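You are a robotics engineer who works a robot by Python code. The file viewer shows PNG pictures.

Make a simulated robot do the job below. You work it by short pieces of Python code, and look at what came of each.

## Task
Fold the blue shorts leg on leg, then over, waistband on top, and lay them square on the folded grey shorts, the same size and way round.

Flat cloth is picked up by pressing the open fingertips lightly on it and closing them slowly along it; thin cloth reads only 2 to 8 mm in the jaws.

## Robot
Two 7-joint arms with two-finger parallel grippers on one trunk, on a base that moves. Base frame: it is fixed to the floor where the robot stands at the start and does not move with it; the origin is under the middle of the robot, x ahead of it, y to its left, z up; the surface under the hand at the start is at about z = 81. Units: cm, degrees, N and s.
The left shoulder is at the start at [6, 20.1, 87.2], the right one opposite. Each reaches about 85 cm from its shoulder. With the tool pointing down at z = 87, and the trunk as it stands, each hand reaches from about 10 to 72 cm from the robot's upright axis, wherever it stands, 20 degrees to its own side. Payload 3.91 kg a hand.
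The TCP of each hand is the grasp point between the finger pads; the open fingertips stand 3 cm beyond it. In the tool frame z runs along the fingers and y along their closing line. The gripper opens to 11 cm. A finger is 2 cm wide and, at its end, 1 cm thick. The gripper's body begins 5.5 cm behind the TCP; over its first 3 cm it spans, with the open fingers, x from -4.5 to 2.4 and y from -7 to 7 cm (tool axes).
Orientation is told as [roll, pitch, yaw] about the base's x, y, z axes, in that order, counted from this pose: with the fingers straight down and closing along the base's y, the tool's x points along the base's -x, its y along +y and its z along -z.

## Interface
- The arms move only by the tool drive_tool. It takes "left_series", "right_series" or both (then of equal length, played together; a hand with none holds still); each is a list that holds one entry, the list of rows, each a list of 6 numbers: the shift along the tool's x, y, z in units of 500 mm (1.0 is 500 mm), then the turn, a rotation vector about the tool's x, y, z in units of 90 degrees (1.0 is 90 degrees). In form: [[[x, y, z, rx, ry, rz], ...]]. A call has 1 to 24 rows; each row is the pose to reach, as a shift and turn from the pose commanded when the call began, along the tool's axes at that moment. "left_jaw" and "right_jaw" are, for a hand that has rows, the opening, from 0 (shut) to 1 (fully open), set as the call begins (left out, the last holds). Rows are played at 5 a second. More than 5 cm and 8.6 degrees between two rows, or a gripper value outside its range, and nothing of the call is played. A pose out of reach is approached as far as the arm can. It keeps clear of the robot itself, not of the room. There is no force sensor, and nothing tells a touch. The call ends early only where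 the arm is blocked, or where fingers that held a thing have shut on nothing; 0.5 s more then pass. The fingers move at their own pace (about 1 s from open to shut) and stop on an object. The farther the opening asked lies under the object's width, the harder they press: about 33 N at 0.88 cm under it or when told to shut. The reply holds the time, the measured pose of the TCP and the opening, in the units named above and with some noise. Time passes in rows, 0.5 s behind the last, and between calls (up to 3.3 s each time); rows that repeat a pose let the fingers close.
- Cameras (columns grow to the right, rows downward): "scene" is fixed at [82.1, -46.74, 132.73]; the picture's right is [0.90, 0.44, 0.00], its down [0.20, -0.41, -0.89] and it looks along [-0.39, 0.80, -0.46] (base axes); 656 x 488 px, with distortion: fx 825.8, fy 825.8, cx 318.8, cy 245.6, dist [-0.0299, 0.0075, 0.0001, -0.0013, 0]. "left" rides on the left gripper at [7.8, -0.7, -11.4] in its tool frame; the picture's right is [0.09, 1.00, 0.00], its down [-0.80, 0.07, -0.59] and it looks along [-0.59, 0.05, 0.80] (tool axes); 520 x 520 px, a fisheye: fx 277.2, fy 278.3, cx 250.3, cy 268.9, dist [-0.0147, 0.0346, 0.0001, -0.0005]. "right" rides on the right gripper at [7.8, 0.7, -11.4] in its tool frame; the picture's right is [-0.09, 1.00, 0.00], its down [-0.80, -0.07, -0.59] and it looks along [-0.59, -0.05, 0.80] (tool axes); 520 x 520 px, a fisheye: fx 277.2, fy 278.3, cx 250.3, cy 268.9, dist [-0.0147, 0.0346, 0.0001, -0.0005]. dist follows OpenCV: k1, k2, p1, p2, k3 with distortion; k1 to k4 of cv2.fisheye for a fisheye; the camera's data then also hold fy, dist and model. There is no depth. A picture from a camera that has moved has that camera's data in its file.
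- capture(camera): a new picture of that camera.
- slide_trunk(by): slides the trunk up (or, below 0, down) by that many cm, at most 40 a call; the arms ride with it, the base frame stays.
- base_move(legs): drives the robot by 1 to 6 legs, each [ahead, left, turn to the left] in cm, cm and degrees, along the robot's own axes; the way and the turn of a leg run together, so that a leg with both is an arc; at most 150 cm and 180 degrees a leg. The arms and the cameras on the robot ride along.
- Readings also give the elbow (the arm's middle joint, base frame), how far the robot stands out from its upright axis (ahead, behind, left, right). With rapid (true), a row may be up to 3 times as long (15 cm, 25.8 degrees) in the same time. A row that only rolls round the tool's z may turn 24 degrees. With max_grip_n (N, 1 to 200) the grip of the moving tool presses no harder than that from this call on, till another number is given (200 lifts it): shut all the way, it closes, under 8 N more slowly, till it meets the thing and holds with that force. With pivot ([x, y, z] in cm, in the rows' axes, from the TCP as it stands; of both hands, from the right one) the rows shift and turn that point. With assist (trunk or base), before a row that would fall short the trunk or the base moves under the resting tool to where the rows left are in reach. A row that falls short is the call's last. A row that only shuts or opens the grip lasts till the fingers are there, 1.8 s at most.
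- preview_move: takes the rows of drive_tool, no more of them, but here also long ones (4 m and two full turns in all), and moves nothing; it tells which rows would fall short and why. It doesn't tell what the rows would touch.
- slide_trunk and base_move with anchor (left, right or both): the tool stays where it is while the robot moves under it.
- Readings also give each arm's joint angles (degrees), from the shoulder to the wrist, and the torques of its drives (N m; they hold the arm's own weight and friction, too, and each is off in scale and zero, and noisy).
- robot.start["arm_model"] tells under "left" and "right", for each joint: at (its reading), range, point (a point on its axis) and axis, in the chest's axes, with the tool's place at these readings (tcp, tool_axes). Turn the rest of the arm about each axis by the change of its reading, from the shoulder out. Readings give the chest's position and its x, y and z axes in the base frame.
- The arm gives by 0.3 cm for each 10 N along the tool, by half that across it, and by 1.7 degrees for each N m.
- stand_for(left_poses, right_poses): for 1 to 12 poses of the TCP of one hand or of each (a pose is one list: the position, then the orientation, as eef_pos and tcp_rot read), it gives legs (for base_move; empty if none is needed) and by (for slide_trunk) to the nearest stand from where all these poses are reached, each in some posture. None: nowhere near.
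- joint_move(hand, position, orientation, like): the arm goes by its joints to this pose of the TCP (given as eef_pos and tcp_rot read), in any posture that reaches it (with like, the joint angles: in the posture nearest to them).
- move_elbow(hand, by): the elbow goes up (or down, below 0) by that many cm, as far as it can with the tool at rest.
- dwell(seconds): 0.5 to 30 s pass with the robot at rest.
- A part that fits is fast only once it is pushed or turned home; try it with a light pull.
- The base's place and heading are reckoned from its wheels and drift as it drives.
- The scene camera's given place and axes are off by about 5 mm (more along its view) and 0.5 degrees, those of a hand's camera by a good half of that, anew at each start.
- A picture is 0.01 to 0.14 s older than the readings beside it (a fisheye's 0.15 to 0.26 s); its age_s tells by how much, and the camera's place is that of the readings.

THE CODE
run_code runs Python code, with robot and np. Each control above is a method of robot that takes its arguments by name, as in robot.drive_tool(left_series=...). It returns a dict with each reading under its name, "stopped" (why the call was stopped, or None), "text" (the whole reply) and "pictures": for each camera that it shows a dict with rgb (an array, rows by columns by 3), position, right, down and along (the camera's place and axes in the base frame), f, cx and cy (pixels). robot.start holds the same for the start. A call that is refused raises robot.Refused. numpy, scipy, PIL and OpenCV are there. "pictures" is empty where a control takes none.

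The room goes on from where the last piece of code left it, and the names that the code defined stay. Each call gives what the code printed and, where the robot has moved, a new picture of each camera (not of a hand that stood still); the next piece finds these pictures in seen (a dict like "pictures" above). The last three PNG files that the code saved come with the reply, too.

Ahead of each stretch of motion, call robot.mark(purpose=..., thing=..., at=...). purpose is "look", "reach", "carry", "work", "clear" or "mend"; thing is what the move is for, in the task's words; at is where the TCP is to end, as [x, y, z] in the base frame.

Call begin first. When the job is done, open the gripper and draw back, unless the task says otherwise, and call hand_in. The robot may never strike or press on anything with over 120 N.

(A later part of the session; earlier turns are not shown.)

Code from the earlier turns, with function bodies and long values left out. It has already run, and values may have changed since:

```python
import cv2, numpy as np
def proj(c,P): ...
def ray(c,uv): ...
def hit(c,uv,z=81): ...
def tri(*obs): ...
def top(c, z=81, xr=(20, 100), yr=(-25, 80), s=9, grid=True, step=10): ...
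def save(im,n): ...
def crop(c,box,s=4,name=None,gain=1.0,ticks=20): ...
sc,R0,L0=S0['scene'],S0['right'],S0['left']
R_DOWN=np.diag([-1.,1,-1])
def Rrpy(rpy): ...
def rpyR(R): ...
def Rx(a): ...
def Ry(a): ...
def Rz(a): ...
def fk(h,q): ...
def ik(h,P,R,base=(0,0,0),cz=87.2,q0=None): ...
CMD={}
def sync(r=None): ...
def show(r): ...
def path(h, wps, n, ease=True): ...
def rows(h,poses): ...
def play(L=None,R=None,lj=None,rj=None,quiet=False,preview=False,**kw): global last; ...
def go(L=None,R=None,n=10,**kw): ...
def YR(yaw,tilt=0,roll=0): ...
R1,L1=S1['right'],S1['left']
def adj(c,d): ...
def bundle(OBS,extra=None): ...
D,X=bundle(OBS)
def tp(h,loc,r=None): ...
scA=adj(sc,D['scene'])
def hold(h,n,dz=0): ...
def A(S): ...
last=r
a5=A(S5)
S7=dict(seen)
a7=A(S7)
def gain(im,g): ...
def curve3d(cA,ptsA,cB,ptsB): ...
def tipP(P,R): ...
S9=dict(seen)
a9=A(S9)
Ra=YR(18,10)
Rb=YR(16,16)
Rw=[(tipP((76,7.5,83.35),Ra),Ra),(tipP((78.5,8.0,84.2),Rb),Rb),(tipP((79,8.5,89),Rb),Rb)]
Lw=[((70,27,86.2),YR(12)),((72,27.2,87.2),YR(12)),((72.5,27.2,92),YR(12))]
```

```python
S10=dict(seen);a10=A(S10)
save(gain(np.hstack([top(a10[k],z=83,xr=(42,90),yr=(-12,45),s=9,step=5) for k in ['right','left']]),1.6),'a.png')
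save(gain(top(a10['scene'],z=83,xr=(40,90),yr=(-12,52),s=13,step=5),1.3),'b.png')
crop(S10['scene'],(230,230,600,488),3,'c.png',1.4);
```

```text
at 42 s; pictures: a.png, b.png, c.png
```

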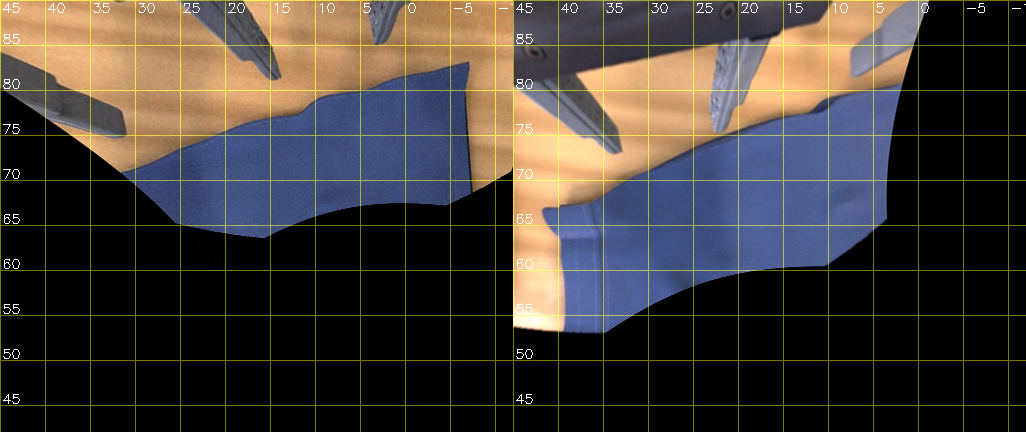

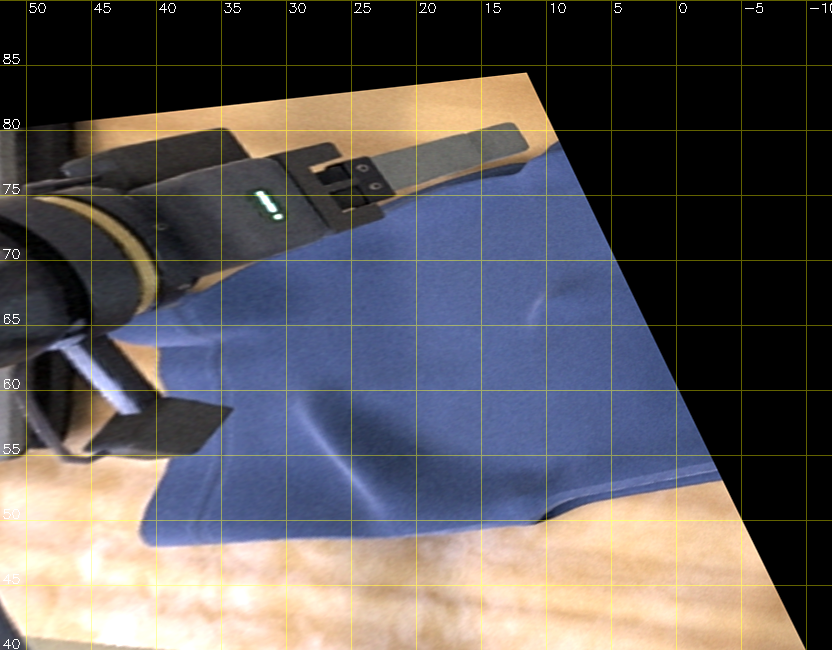

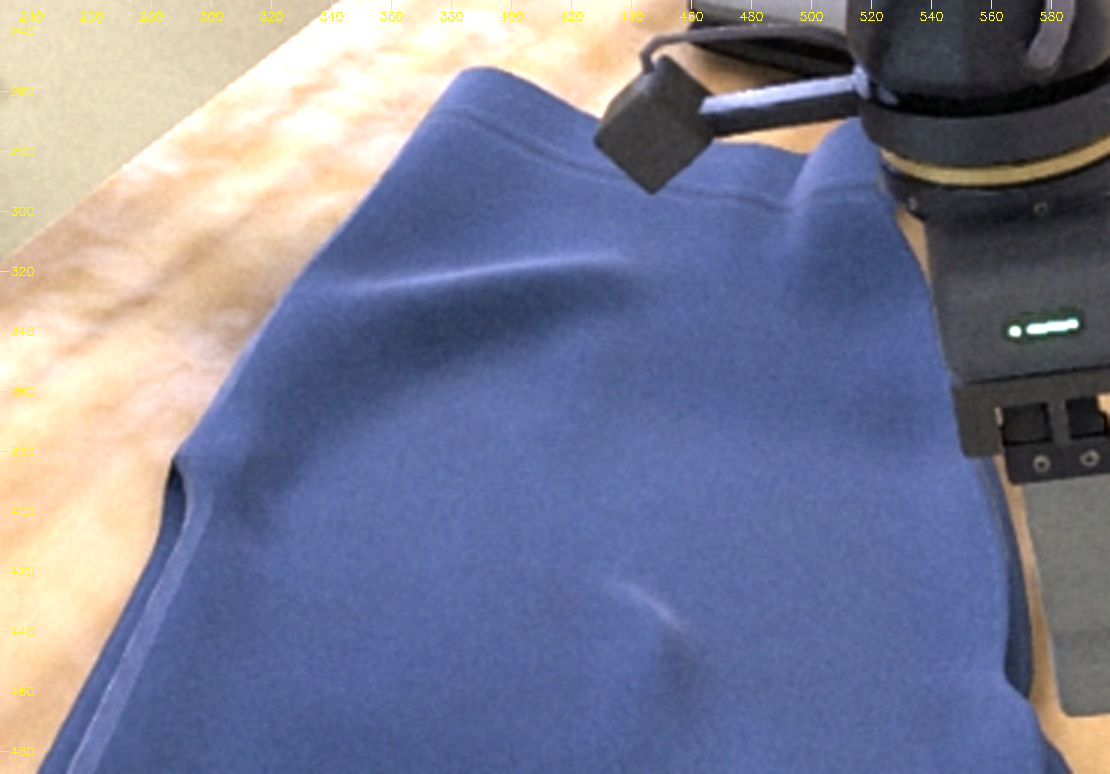

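```python
def seg(a,b,c,d):
    t=np.linspace(0,1,25);A_=a+np.outer(t,b-a);B_=c+np.outer(t,d-c);return np.linalg.norm(A_[:,None]-B_[None],axis=2).min()
def armpts(h,q,base,cz):
    p,R,pts=fk(h,q);B=Rz(base[2]);o=np.array([base[0],base[1],cz]);return [B@x+o for x in (pts[1],pts[3],pts[5],p)]
def TR(h,pitch,roll,yaw,flip=False): return Rz(yaw)@Rx(roll)@Ry(-pitch)@Rz(180 if flip else 0)@R_DOWN
for flip in [False,True]:
  print('flip',flip)
  qL=np.array(last['left_joint angles']);qR=np.array(last['right_joint angles'])
  if flip: qR=qR+np.array([0,0,0,0,0,0,-160])
  for base,cz,tl,tr_,roll,yaw in [((11.2,0,.4),97.2,(54.3,11.9,82.8),(75,13,82.8),0,3),((11.2,0,.4),112,(54.3,11.9,108),(75,13,108),0,3),((11.2,0,.4),112,(54.3,20,110),(75,21,110),30,3),
      ((23,23,12),112,(58,55,110),(78.7,56,110),50,3),((23,23,12),112,(57.5,75.5,107),(78.3,76,107),75,2),((23,23,12),112,(58.5,64,96),(79.3,65,96),65,4),((23,23,12),112,(59.3,52,86),(80,53.5,86),58,4.4)]:
    RL_=TR('left',22,roll,yaw);RR_=TR('right',22,roll,yaw,flip)
    qL,e1=ik('left',tipP(tl,RL_),RL_,base,cz,qL);qR,e2=ik('right',tipP(tr_,RR_),RR_,base,cz,qR)
    l=armpts('left',qL,base,cz);r_=armpts('right',qR,base,cz)
    dm=min(seg(l[i],l[i+1],r_[j],r_[j+1]) for i in range(3) for j in range(3))
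    print(tl,qL.round(),round(e1,2),qR.round(),round(e2,2),'gap',round(dm,1),'elb',l[1].round(),r_[1].round())
# grey outline
for nm,c,uvs in [('L1',adj(L1,D['left']),[(260,62),(262,0),(350,78),(440,98),(516,122)]),('L5',a5['left'],[(287,48),(290,0),(400,82),(503,122)]),('L7',a7['left'],[(200,32),(330,52),(452,92),(478,50)])]:
    print(nm,[hit(c,uv,84.4)[:2] for uv in uvs])
print([hit(scA,uv,83.9)[:2] for uv in [(640,204),(655,205)]])
print([hit(adj(R0,D['right']),uv,84.2)[:2] for uv in [(478,313),(519,306)]])
crop(S7['left'],(380,0,520,120),7,'a.png',1.6)
crop(S10['scene'],(0,270,200,488),4,'b.png',1.6);
```

```text
flip False
(54.3, 11.9, 82.8) [-41.  27. -24. 124. -44.  23.  59.] 0.0 [-41.  72. -19.  48. -12.  54.  36.] 0.0 gap 11.7 elb [ 29.  21. 129.] [ 41.  -4. 114.]
(54.3, 11.9, 108) [-43.  14. -19. 115. -34.  45.  47.] 0.0 [-42.  68. -18.  38. -11.  68.  33.] 0.0 gap 10.5 elb [ 23.  26. 145.] [ 40.  -5. 131.]
(54.3, 20, 110) [-50.  19. -24. 114. -54.  64.  51.] 0.0 [-36.  64.  -5.  44.   2.  49.  33.] 0.0 gap 11.5 elb [ 24.  23. 145.] [ 42.  -8. 132.]
(58, 55, 110) [-54.  18. -25. 128. -74.  68.  55.] 0.0 [-31.  53.   2.  72.  11.  17.  37.] 0.0 gap 17.0 elb [ 30.  48. 145.] [ 54.  15. 136.]
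(57.5, 75.5, 107) [ -23.   30.  -38.  131. -127.   64.   78.] 0.0 [-32.  89.  28.  32.  11.   5.  27.] 0.0 gap 18.7 elb [ 39.  51. 142.] [ 57.  27. 119.]
(58.5, 64, 96) [ -27.   51.  -23.  130. -108.   67.   93.] 0.0 [-14.  84.  34.  60.   1.  -3.  20.] 0.0 gap 19.5 elb [ 48.  45. 136.] [ 63.  18. 118.]
(59.3, 52, 86) [-32.  71.  -9. 119. -93.  70. 103.] 0.0 [ 3. 85. 35. 74. -8. -7. 13.] 0.0 gap 19.3 elb [ 53.  38. 128.] [ 66.   9. 114.]
flip True
(54.3, 11.9, 82.8) [-41.  27. -24. 124. -44.  23.  59.] 0.0 [ -40.   72.  -15.   48.  -17.   54. -142.] 0.0 gap 12.2 elb [ 29.  21. 129.] [ 42.  -4. 114.]
(54.3, 11.9, 108) [-43.  14. -19. 115. -34.  45.  47.] 0.0 [ -41.   67.  -14.   38.  -16.   69. -146.] 0.0 gap 10.9 elb [ 23.  26. 145.] [ 41.  -5. 131.]
(54.3, 20, 110) [-50.  19. -24. 114. -54.  64.  51.] 0.0 [ -34.   64.   -1.   44.   -2.   49. -145.] 0.0 gap 11.8 elb [ 24.  23. 145.] [ 42.  -9. 132.]
(58, 55, 110) [-54.  18. -25. 128. -74.  68.  55.] 0.0 [ -30.   53.    4.   72.    6.   17. -140.] 0.0 gap 17.2 elb [ 30.  48. 145.] [ 55.  15. 136.]
(57.5, 75.5, 107) [ -23.   30.  -38.  131. -127.   64.   78.] 0.0 [ -32.   89.   30.   32.    6.    5. -149.] 0.0 gap 18.8 elb [ 39.  51. 142.] [ 57.  27. 119.]
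(58.5, 64, 96) [ -27.   51.  -23.  130. -108.   67.   93.] 0.0 [ -14.   84.   33.   60.   -3.   -3. -156.] 0.0 gap 19.5 elb [ 48.  45. 136.] [ 63.  18. 118.]
(59.3, 52, 86) [-32.  71.  -9. 119. -93.  70. 103.] 0.0 [   3.   85.   34.   74.  -12.   -7. -162.] 0.0 gap 19.3 elb [ 53.  38. 128.] [ 66.   9. 115.]
L1 [array([55.76, 47.7 ]), array([55.62, 52.54]), array([62.63, 47.39]), array([71.08, 47.8 ]), array([81.43, 48.53])]
L5 [array([55.84, 47.84]), array([55.56, 51.84]), array([66.23, 47.57]), array([81.63, 48.47])]
L7 [array([55.8 , 47.75]), array([67.94, 47.75]), array([82.42, 48.41]), array([84.42, 54.38])]
[array([75.99, 68.63]), array([77.97, 69.21])]
[array([83.62, 50.02]), array([84.45, 68.7 ])]
at 42 s; pictures: a.png, b.png
```

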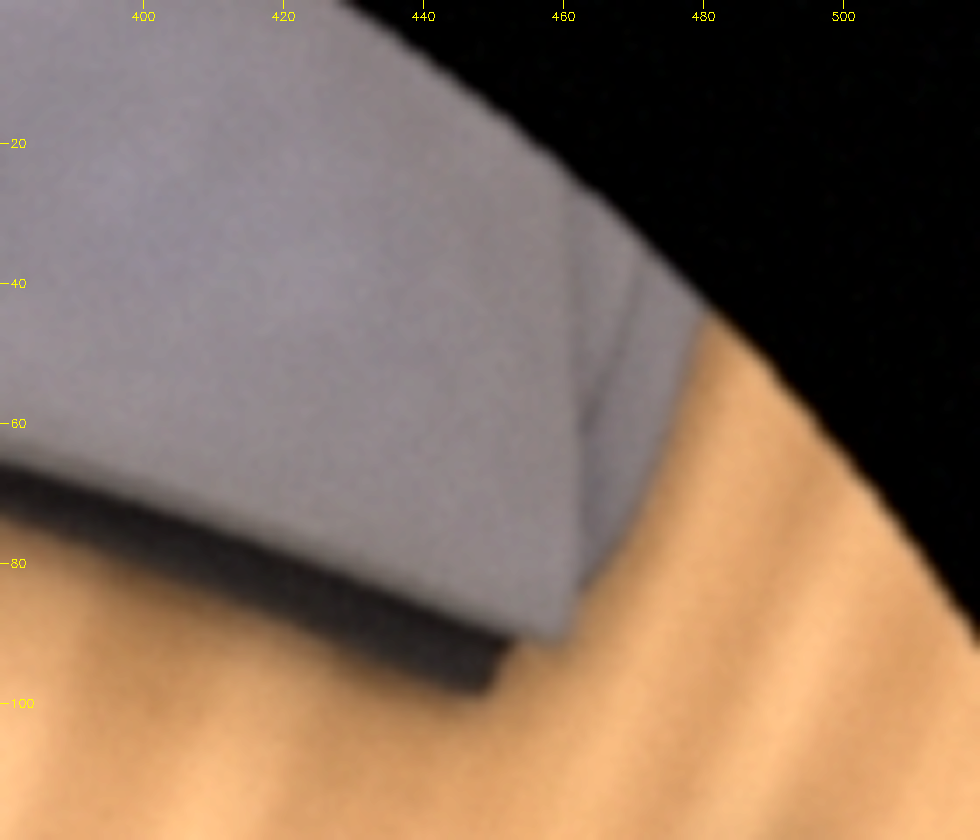

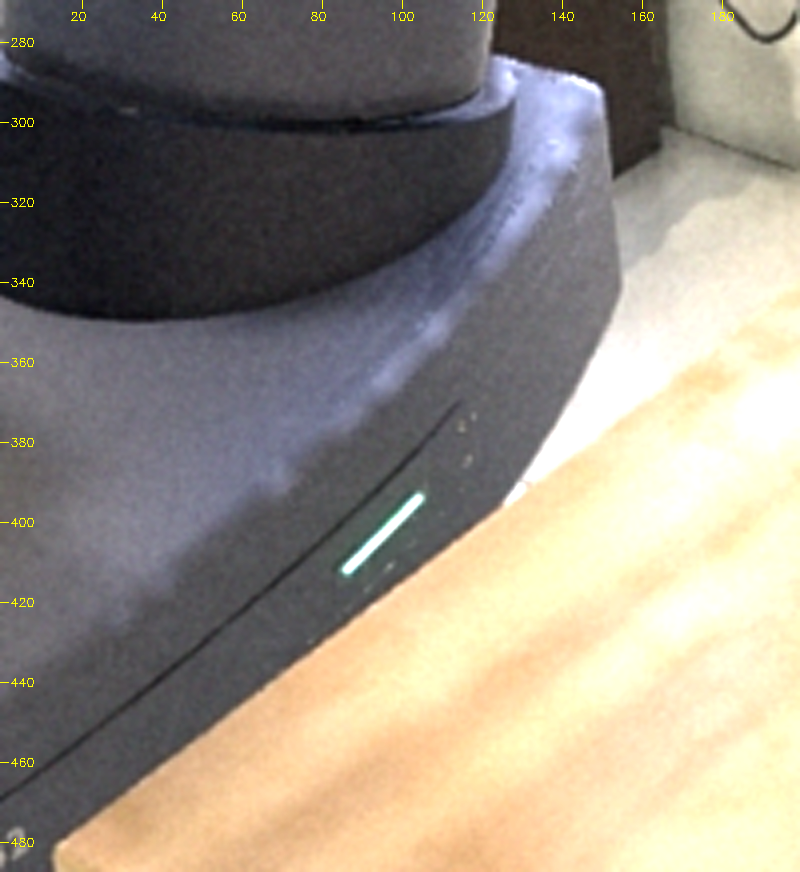

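```python
robot.mark(purpose='reach',thing='blue shorts: both ends of the cross-fold line',at=[73.9,12.6,85.5])
RG=TR('left',21,0,2.5)
def TP(tip,R): return (tipP(tip,R),R)
Lw=[TP((60,23,90),TR('left',10,0,8)),TP((54.8,13.5,88.5),TR('left',20,0,3)),TP((54.3,11.8,82.75),RG)]
Rw=[TP((77,10.5,88.5),TR('right',18,0,11)),TP((75.4,12.3,87),TR('right',21,0,4)),TP((75,12.6,82.75),RG)]
go(Lw,Rw,n=18,preview=True)
```

```text
every row is in reach
at 42 s; pictures: scene
```

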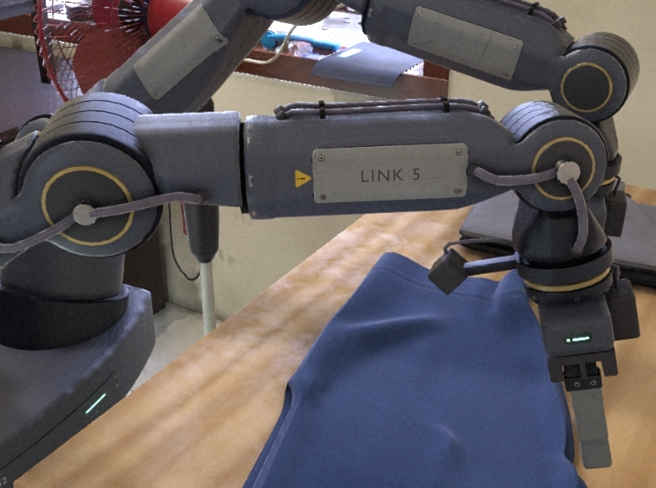

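```python
Lw=[TP((60,23,90),TR('left',11,0,8)),TP((54.6,14.2,87.5),RG)]
Rw=[TP((77,10.5,88.5),TR('right',19,0,10)),TP((75.1,12.5,86.5),RG)]
r=go(Lw,Rw,n=13,lj=9,rj=9)
```

```text
left pos [53.53, 14.12, 90.33] cmd [53.53 14.15 90.3 ] rot [0.0, -21.0, 2.4] w 9.02 q [-26.2, 16.6, -7.7, 120.9, -42.9, 35.9, 51.6] tq [-2.28, -4.2, 1.18, -7.15, 0.03, -0.25, -0.04] elb [25.7, 27.2, 129.1]
right pos [74.03, 12.47, 89.32] cmd [74.03 12.45 89.3 ] rot [0.1, -21.1, 2.5] w 8.97 q [-40.9, 69.6, -17.3, 45.1, -12.7, 59.5, 35.3] tq [-5.6, -19.04, 0.03, -6.53, -0.18, -0.38, -0.01] elb [41.0, -4.7, 115.4]
stopped None base [11.18, -0.05, 0.4] chest [11.24, 0.05, 97.18] t 45.4
at 45 s; pictures: scene, right, left
```

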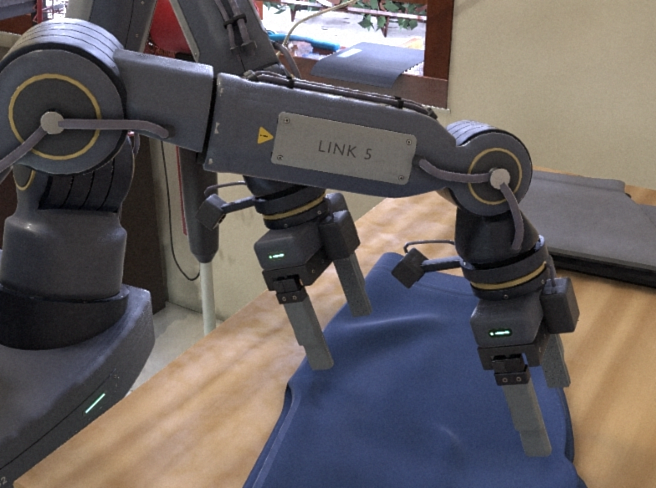

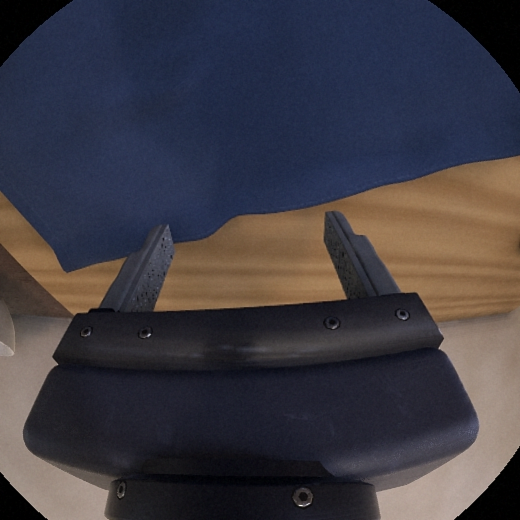

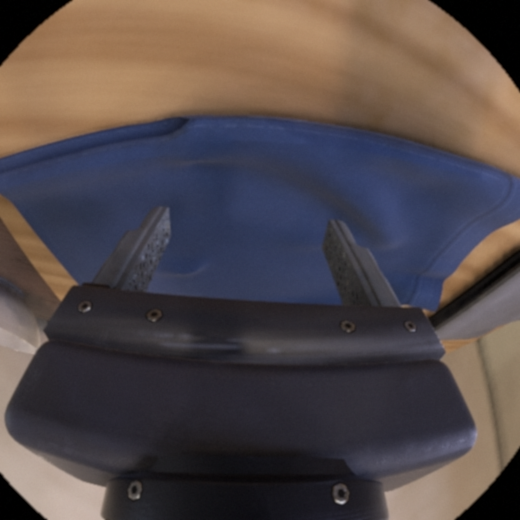

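```python
S11=dict(seen);a11=A(S11)
ims=[]
for k in ['right','left']:
    im=gain(top(a11[k],z=82.9,xr=(44,86),yr=(-12,42),s=9,step=5),1.6)
    for (x,y) in [(54.3,11.8),(75,12.6)]:
        for sg in (-1,1):
            y0=y+sg*4.5;y1=y+sg*5.5
            cv2.rectangle(im,(int((42-y0)*9),int((86-x-1)*9)),(int((42-y1)*9),int((86-x+1)*9)),(255,0,0),1)
    ims.append(im)
save(np.hstack(ims),'a.png')
print(tri((a11['left'],(188,118)),(a10['scene'],(287,382))))
```

```text
(array([50.07, 10.06, 83.72]), [np.float64(0.09132387599850864), np.float64(0.09116683605130055)])
at 45 s; pictures: a.png
```

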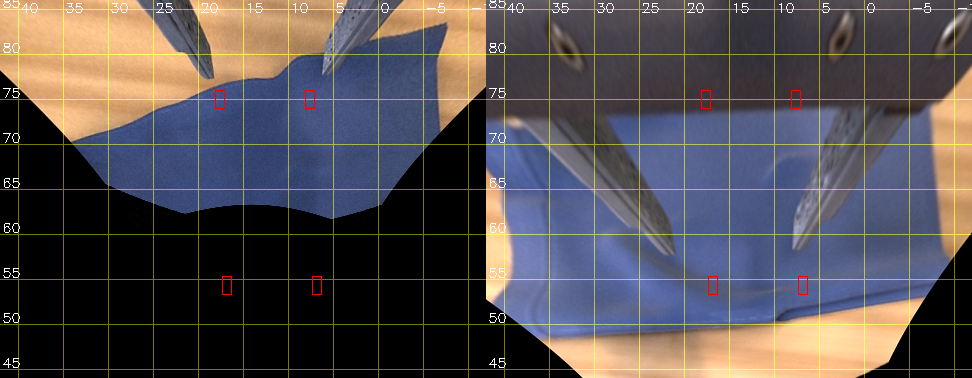

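```python
r=go([TP((54.4,12.0,85.5),RG),TP((54.4,11.8,82.7),RG)],[TP((74.9,12.6,85),RG),TP((74.8,12.6,82.7),RG)],n=7)
```

```text
left pos [53.26, 11.72, 85.61] cmd [53.33 11.75 85.5 ] rot [-0.1, -21.0, 2.5] w 9.02 q [-28.8, 25.2, -9.5, 123.3, -52.6, 28.1, 65.7] tq [-2.84, -3.88, 0.29, -4.87, -0.06, -0.05, -0.01] elb [29.6, 24.1, 128.3]
right pos [73.68, 12.58, 85.67] cmd [73.73 12.55 85.5 ] rot [0.3, -21.2, 2.5] w 8.94 q [-40.8, 71.3, -17.6, 48.8, -13.0, 54.0, 36.8] tq [-5.1, -17.53, 0.16, -5.68, -0.15, -0.11, 0.01] elb [41.3, -4.2, 114.6]
stopped None base [11.18, -0.05, 0.4] chest [11.22, 0.04, 97.21] t 47.3
at 47 s; pictures: scene, right, left
```

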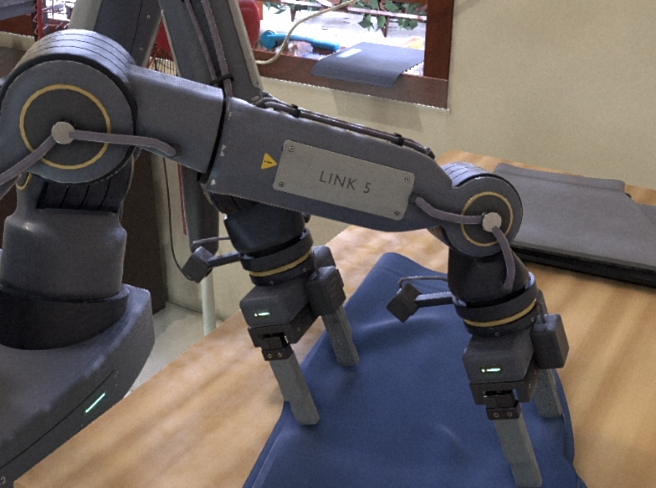

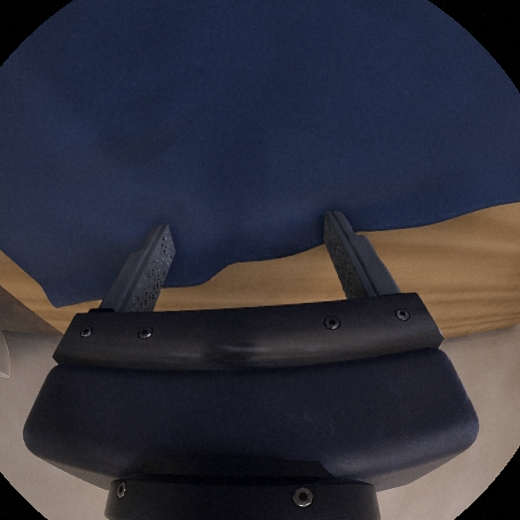

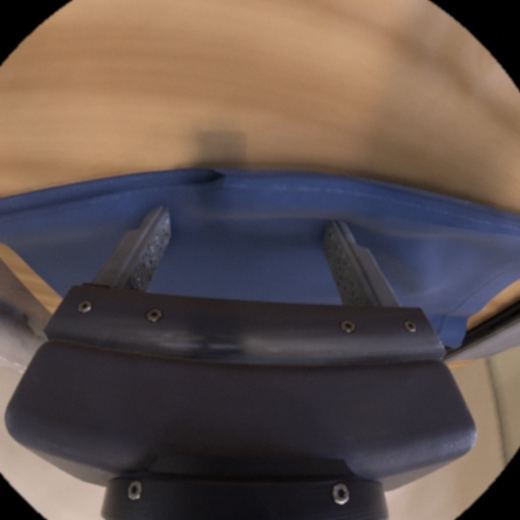

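```python
robot.mark(purpose='work',thing='blue shorts: pinch both ends of the cross-fold line',at=[73.7,12.6,85.4])
def hold1(h,n,dz):
    P,R=CMD[h]; return [(P+np.array([0,0,dz]),R) for i in range(n)]
r=play(hold1('left',8,-0.22),hold1('right',8,-0.18),lj=0,rj=0,max_grip_n=7.5)
S12=dict(seen)
crop(S12['scene'],(240,300,600,488),3,'a.png',1.4)
crop(S12['left'],(150,130,350,310),5,'b.png',1.6)
crop(S12['right'],(150,130,350,310),5,'c.png',2.2);
```

```text
left pos [53.27, 11.66, 85.54] cmd [53.33 11.75 85.28] rot [0.0, -21.3, 2.3] w 4.78 q [-29.2, 25.4, -10.0, 123.4, -53.3, 27.7, 66.3] tq [-1.77, -2.98, 0.44, -3.08, 0.13, 0.08, 0.01] elb [29.7, 23.9, 128.3]
right pos [73.69, 12.65, 85.61] cmd [73.73 12.55 85.32] rot [0.0, -21.3, 2.6] w 4.21 q [-40.9, 71.6, -17.8, 48.5, -13.1, 54.2, 36.9] tq [-5.25, -16.37, 0.28, -4.92, -0.1, -0.23, 0.06] elb [41.3, -4.1, 114.4]
stopped None base [11.18, -0.05, 0.4] chest [11.18, 0.03, 97.2] t 51.0
at 51 s; pictures: scene, right, left, a.png, b.png, c.png
```

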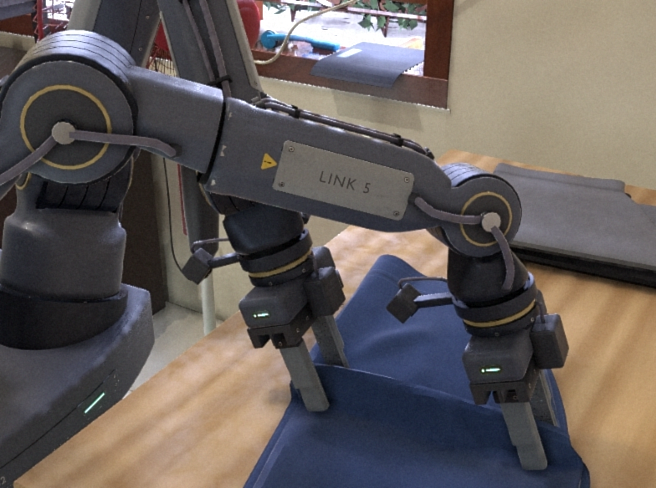

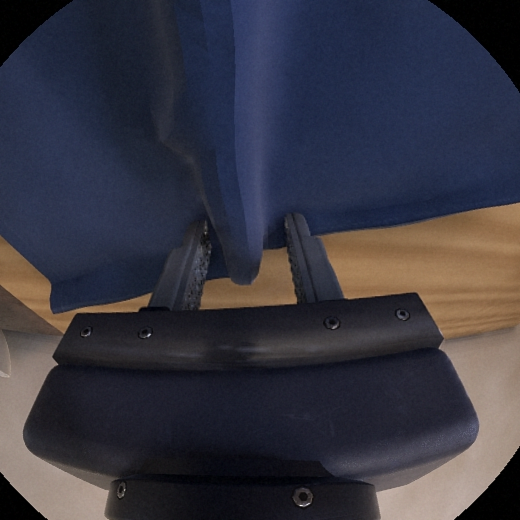

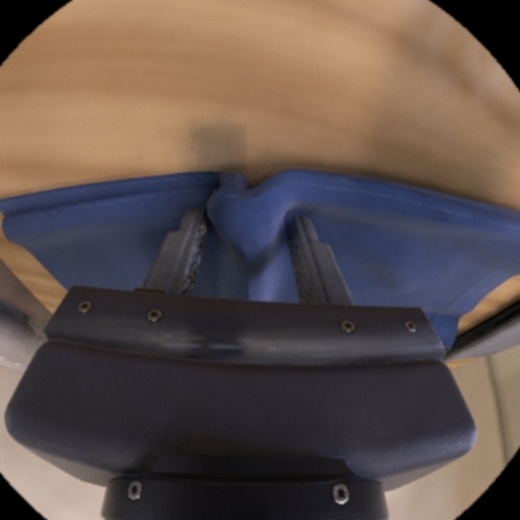

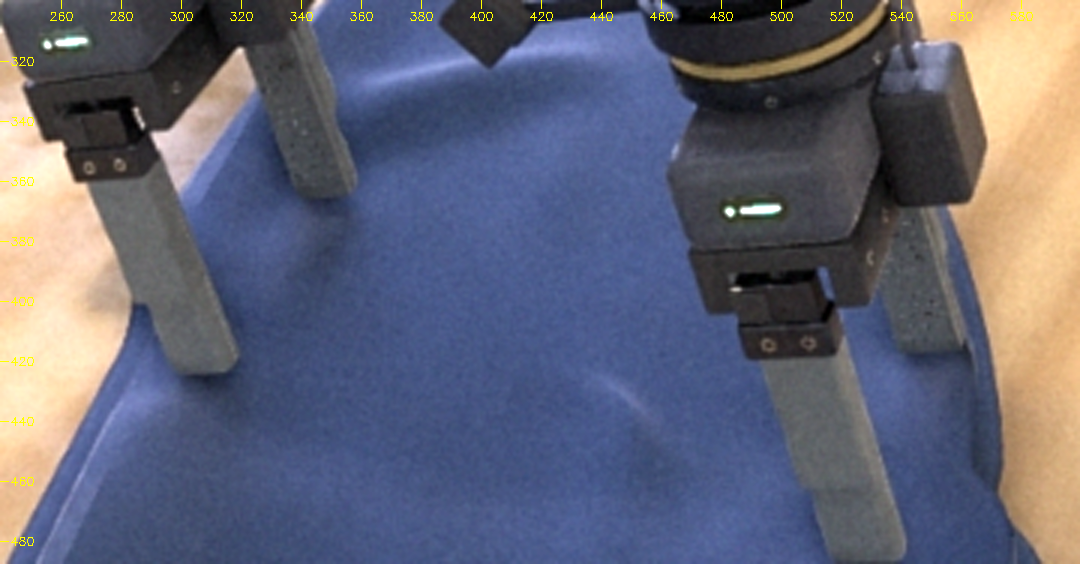

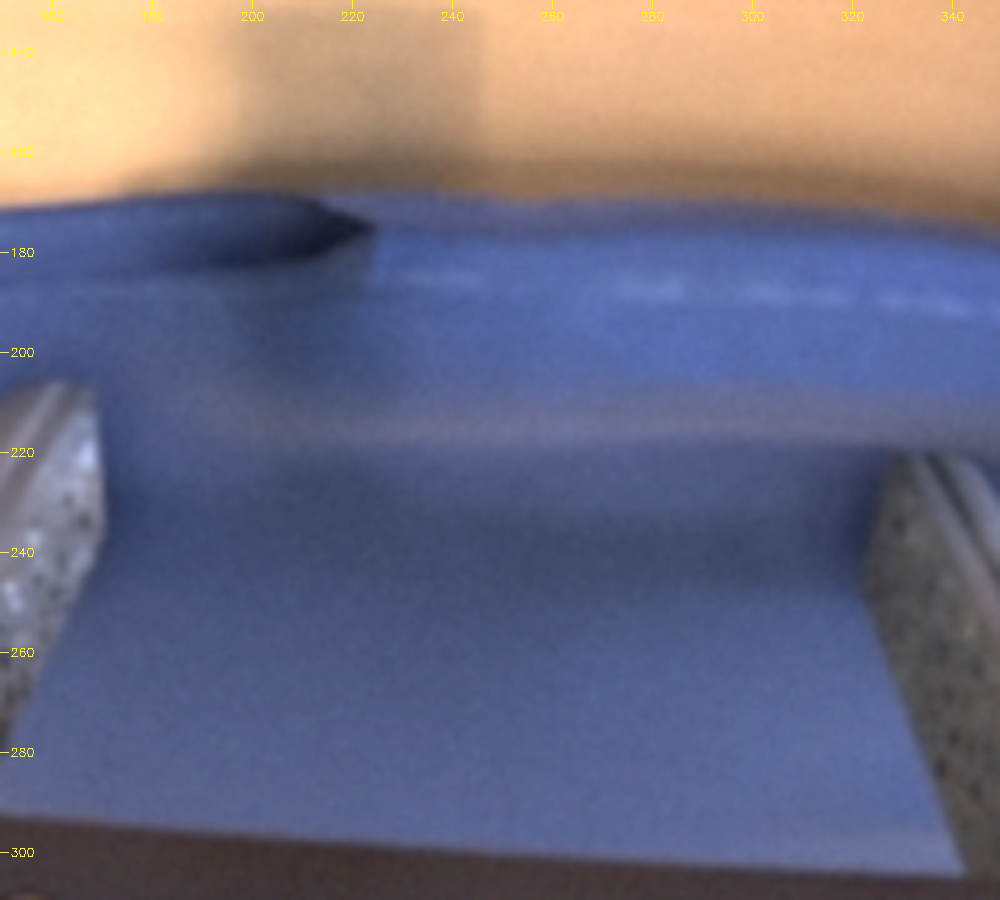

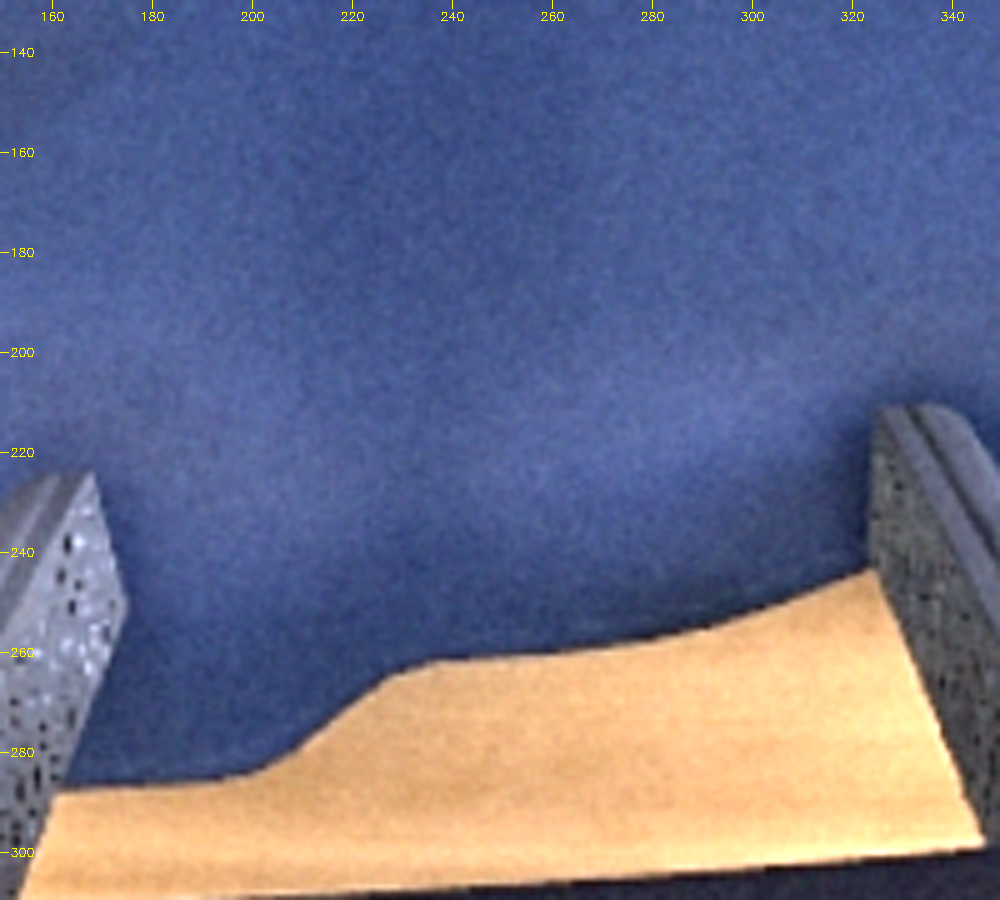

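```python
S12=dict(seen)
r=play(hold1('left',6,0.1),hold1('right',6,0.1),lj=0,rj=0,max_grip_n=14)
```

```text
left pos [53.34, 11.71, 85.58] cmd [53.33 11.75 85.38] rot [0.0, -21.4, 2.5] w 0.78 q [-29.4, 25.3, -10.2, 123.4, -53.3, 27.7, 66.5] tq [-1.98, -3.77, 0.22, -3.47, 0.19, 0.24, -0.03] elb [29.6, 23.9, 128.3]
right pos [73.67, 12.59, 85.69] cmd [73.73 12.55 85.42] rot [0.1, -21.2, 2.7] w 1.48 q [-40.8, 71.4, -17.6, 48.7, -13.1, 54.2, 36.7] tq [-5.37, -15.85, 0.19, -5.23, -0.14, -0.48, 0.02] elb [41.3, -4.2, 114.5]
stopped None base [11.18, -0.05, 0.4] chest [11.2, 0.02, 97.2] t 55.5
at 56 s; pictures: scene, right, left
```

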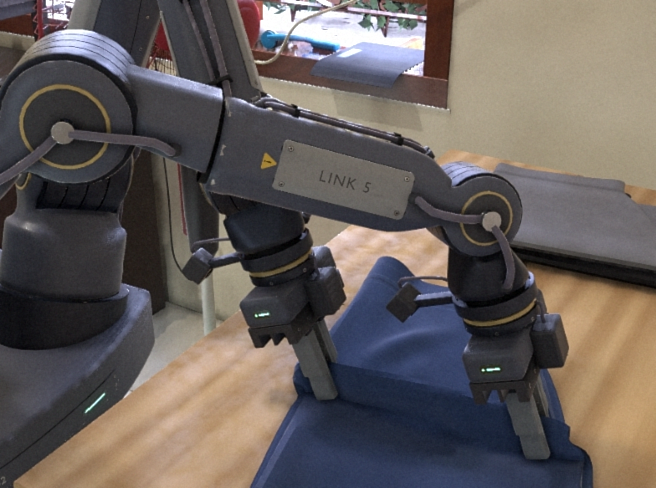

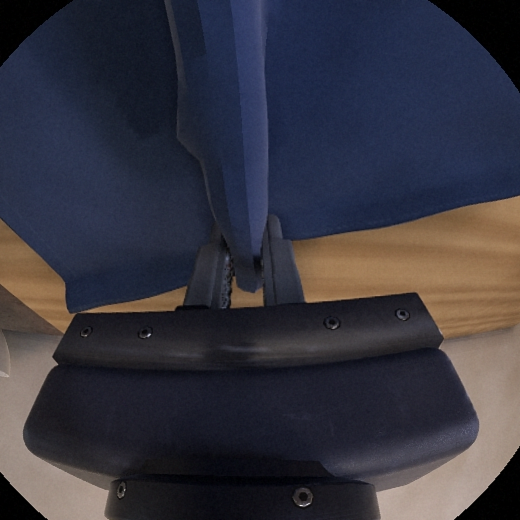

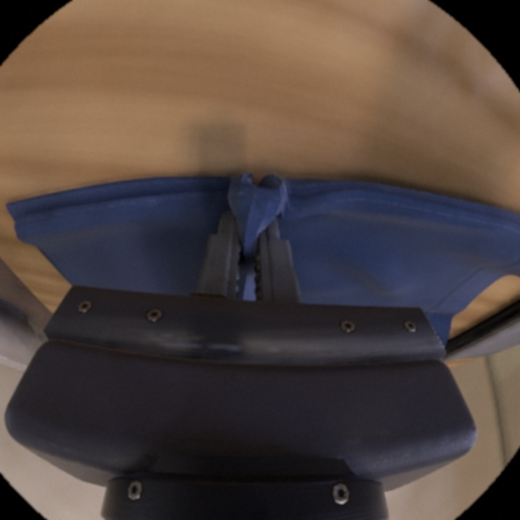

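```python
S13=dict(seen);a13=A(S13)
crop(S13['scene'],(240,300,620,488),3,'a.png',1.5)
save(np.hstack([crop(S12['left'],(180,150,320,310),4,None,1.7),crop(S13['left'],(180,150,320,310),4,None,1.7)]),'b.png')
save(gain(np.vstack([np.hstack([top(a[k],z=82.9,xr=(44,86),yr=(-12,42),s=9,step=5) for k in ['right','left']]) for a in (a11,a13)]),1.7),'c.png')
```

```text
at 56 s; pictures: a.png, b.png, c.png
```

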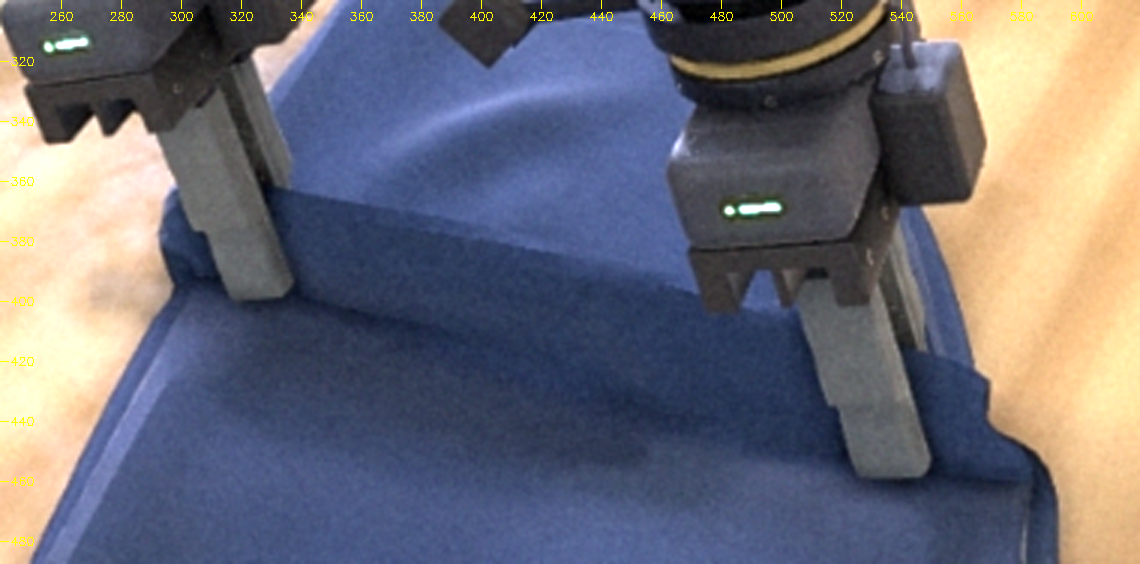

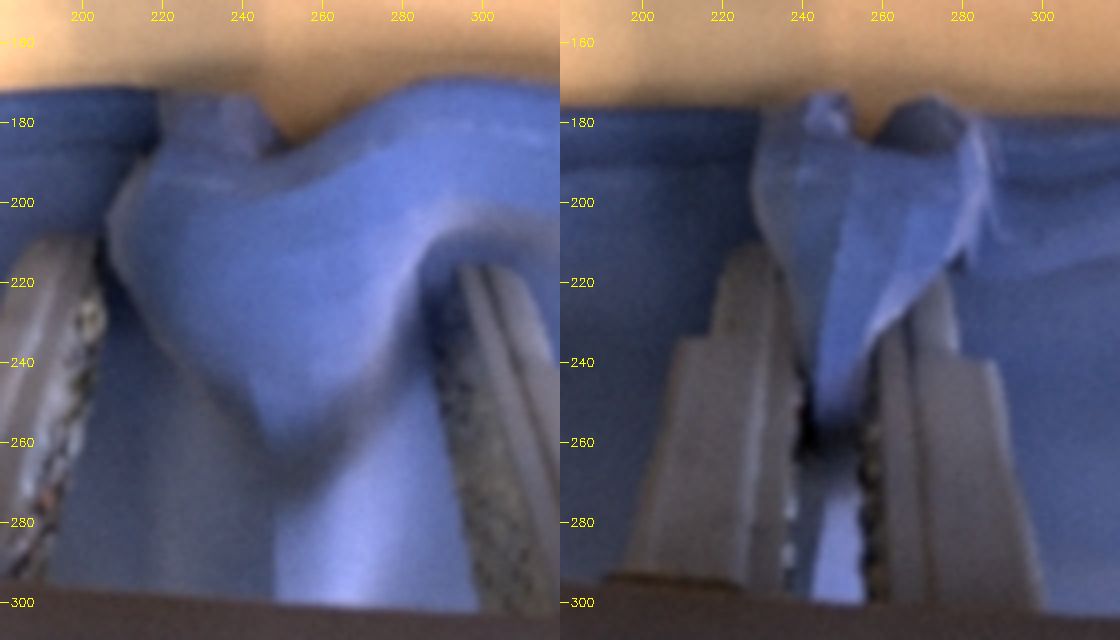

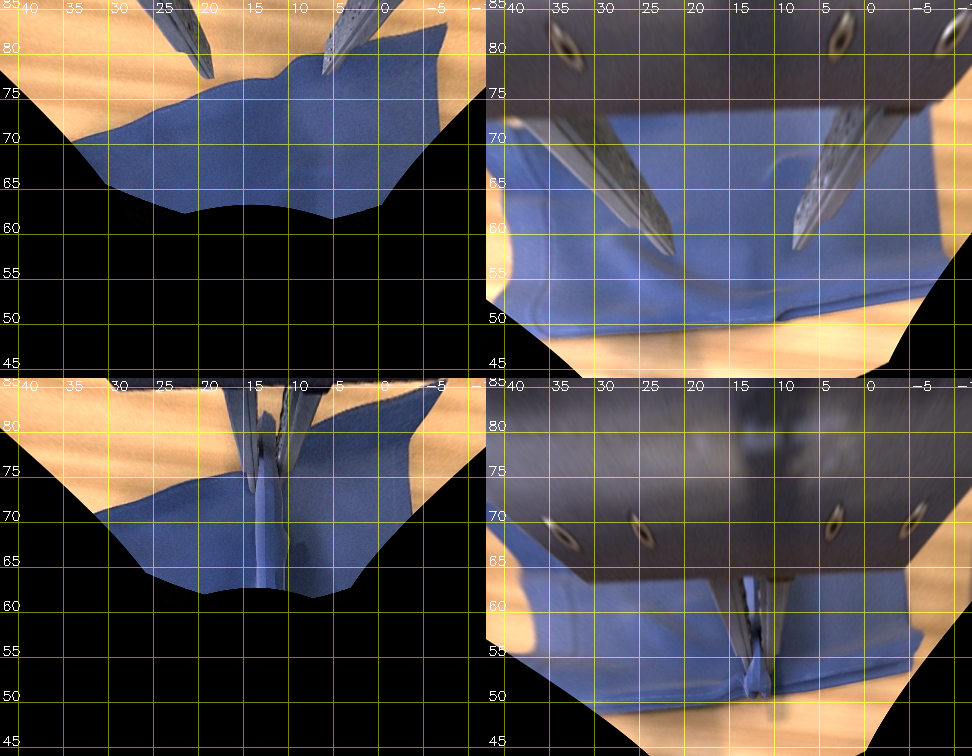

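```python
robot.mark(purpose='work',thing='blue shorts: lift the fold line so that waist half and legs double over',at=[73.7,12.6,112])
r=robot.slide_trunk(by=16);last=r;sync();show(r)
```

```text
left pos [53.35, 11.76, 101.34] cmd [ 53.35  11.76 101.34] rot [0.1, -21.1, 2.5] w 0.73 q [-28.9, 25.5, -9.7, 123.4, -53.6, 27.8, 66.8] tq [-2.9, -5.6, 1.27, -6.45, 0.01, -0.06, -0.06] elb [29.8, 23.9, 144.2]
right pos [73.71, 12.65, 101.4] cmd [ 73.71  12.65 101.4 ] rot [-0.2, -20.9, 2.7] w 1.38 q [-41.0, 71.8, -18.3, 48.4, -12.2, 54.5, 36.3] tq [-6.34, -20.19, -0.19, -7.13, -0.27, -0.43, -0.02] elb [41.3, -4.0, 130.3]
stopped None base [11.18, -0.05, 0.4] chest [11.3, 0.06, 113.15] t 58.0
at 58 s; pictures: scene, right, left
```

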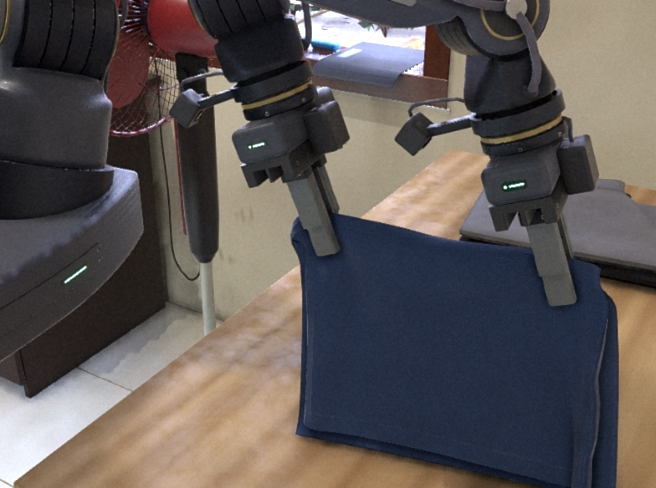

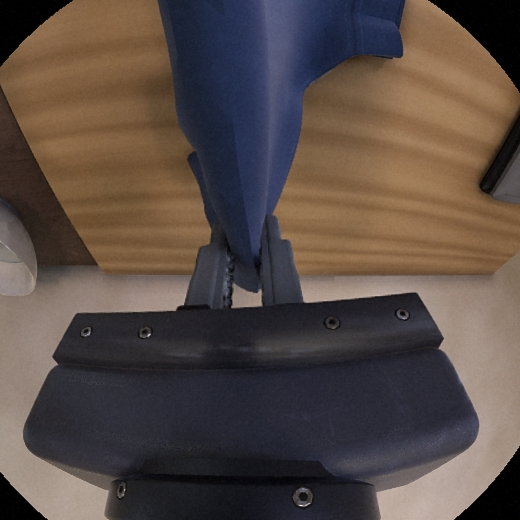

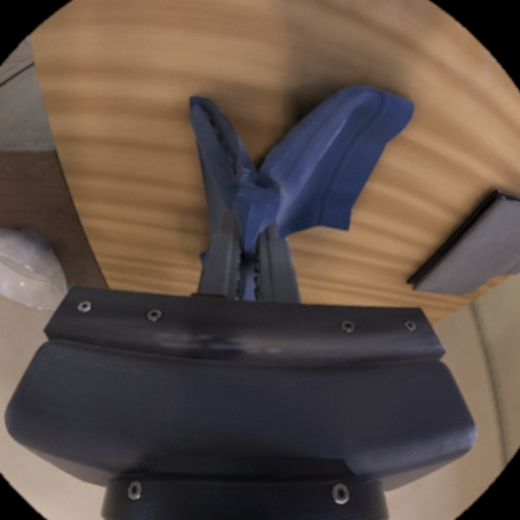

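```python
S14=dict(seen);a14=A(S14)
def hitx(c,uv,x): r=ray(c,uv);return c['position']+r*(x-c['position'][0])/r[0]
def hity(c,uv,y): r=ray(c,uv);return c['position']+r*(y-c['position'][1])/r[1]
for uv in [(0,362),(50,325),(100,285),(130,255),(143,232),(66,282)]: print(uv,hitx(scA,uv,29.3),hitx(scA,uv,26))
print('inner hem',tri((scA,(297,433)),(a14['left'],(191,98))))
print('waist near',hit(a14['left'],(414,105),82.5),'waist far',tri((a14['left'],(349,229)),(a14['right'],(402,55))))
for uv in [(335,213),(450,238),(598,266),(617,305),(600,475),(310,428),(560,300)]: print(uv,hity(scA,uv,12))
crop(S14['scene'],(0,150,220,420),3,'a.png',1.7)
crop(S14['scene'],(280,190,640,488),3,'b.png',1.7)
crop(S14['left'],(170,70,430,310),4,'c.png',1.5);
print(hit(a14['left'],(498,190),83),hit(a14['left'],(415,291),84.4))
```

```text
(0, 362) [29.3  -5.37 89.56] [26.   -2.75 86.83]
(50, 325) [29.3   1.13 89.71] [26.    4.16 87.  ]
(100, 285) [29.3   8.62 90.22] [26.   12.13 87.54]
(130, 255) [29.3  13.77 91.24] [26.   17.6  88.62]
(143, 232) [29.3  16.33 92.84] [26.   20.32 90.32]
(66, 282) [29.3   4.07 92.95] [26.    7.29 90.44]
inner hem (array([53.83,  5.33, 82.41]), [np.float64(0.1155067258493211), np.float64(0.11563611376184925)])
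waist near [49.73 28.06 82.5 ] waist far (array([66.79, 26.08, 86.08]), [np.float64(0.0207954182452383), np.float64(0.02044200836303935)])
(335, 213) [ 54.32  12.   102.09]
(450, 238) [ 64.82  12.   101.97]
(598, 266) [ 76.73  12.   102.19]
(617, 305) [78.63 12.   99.17]
(600, 475) [79.94 12.   82.18]
(310, 428) [51.65 12.   77.12]
(560, 300) [74.3  12.   98.48]
[55.79 48.42 83.  ] [84.04 50.79 84.4 ]
at 58 s; pictures: a.png, b.png, c.png
```

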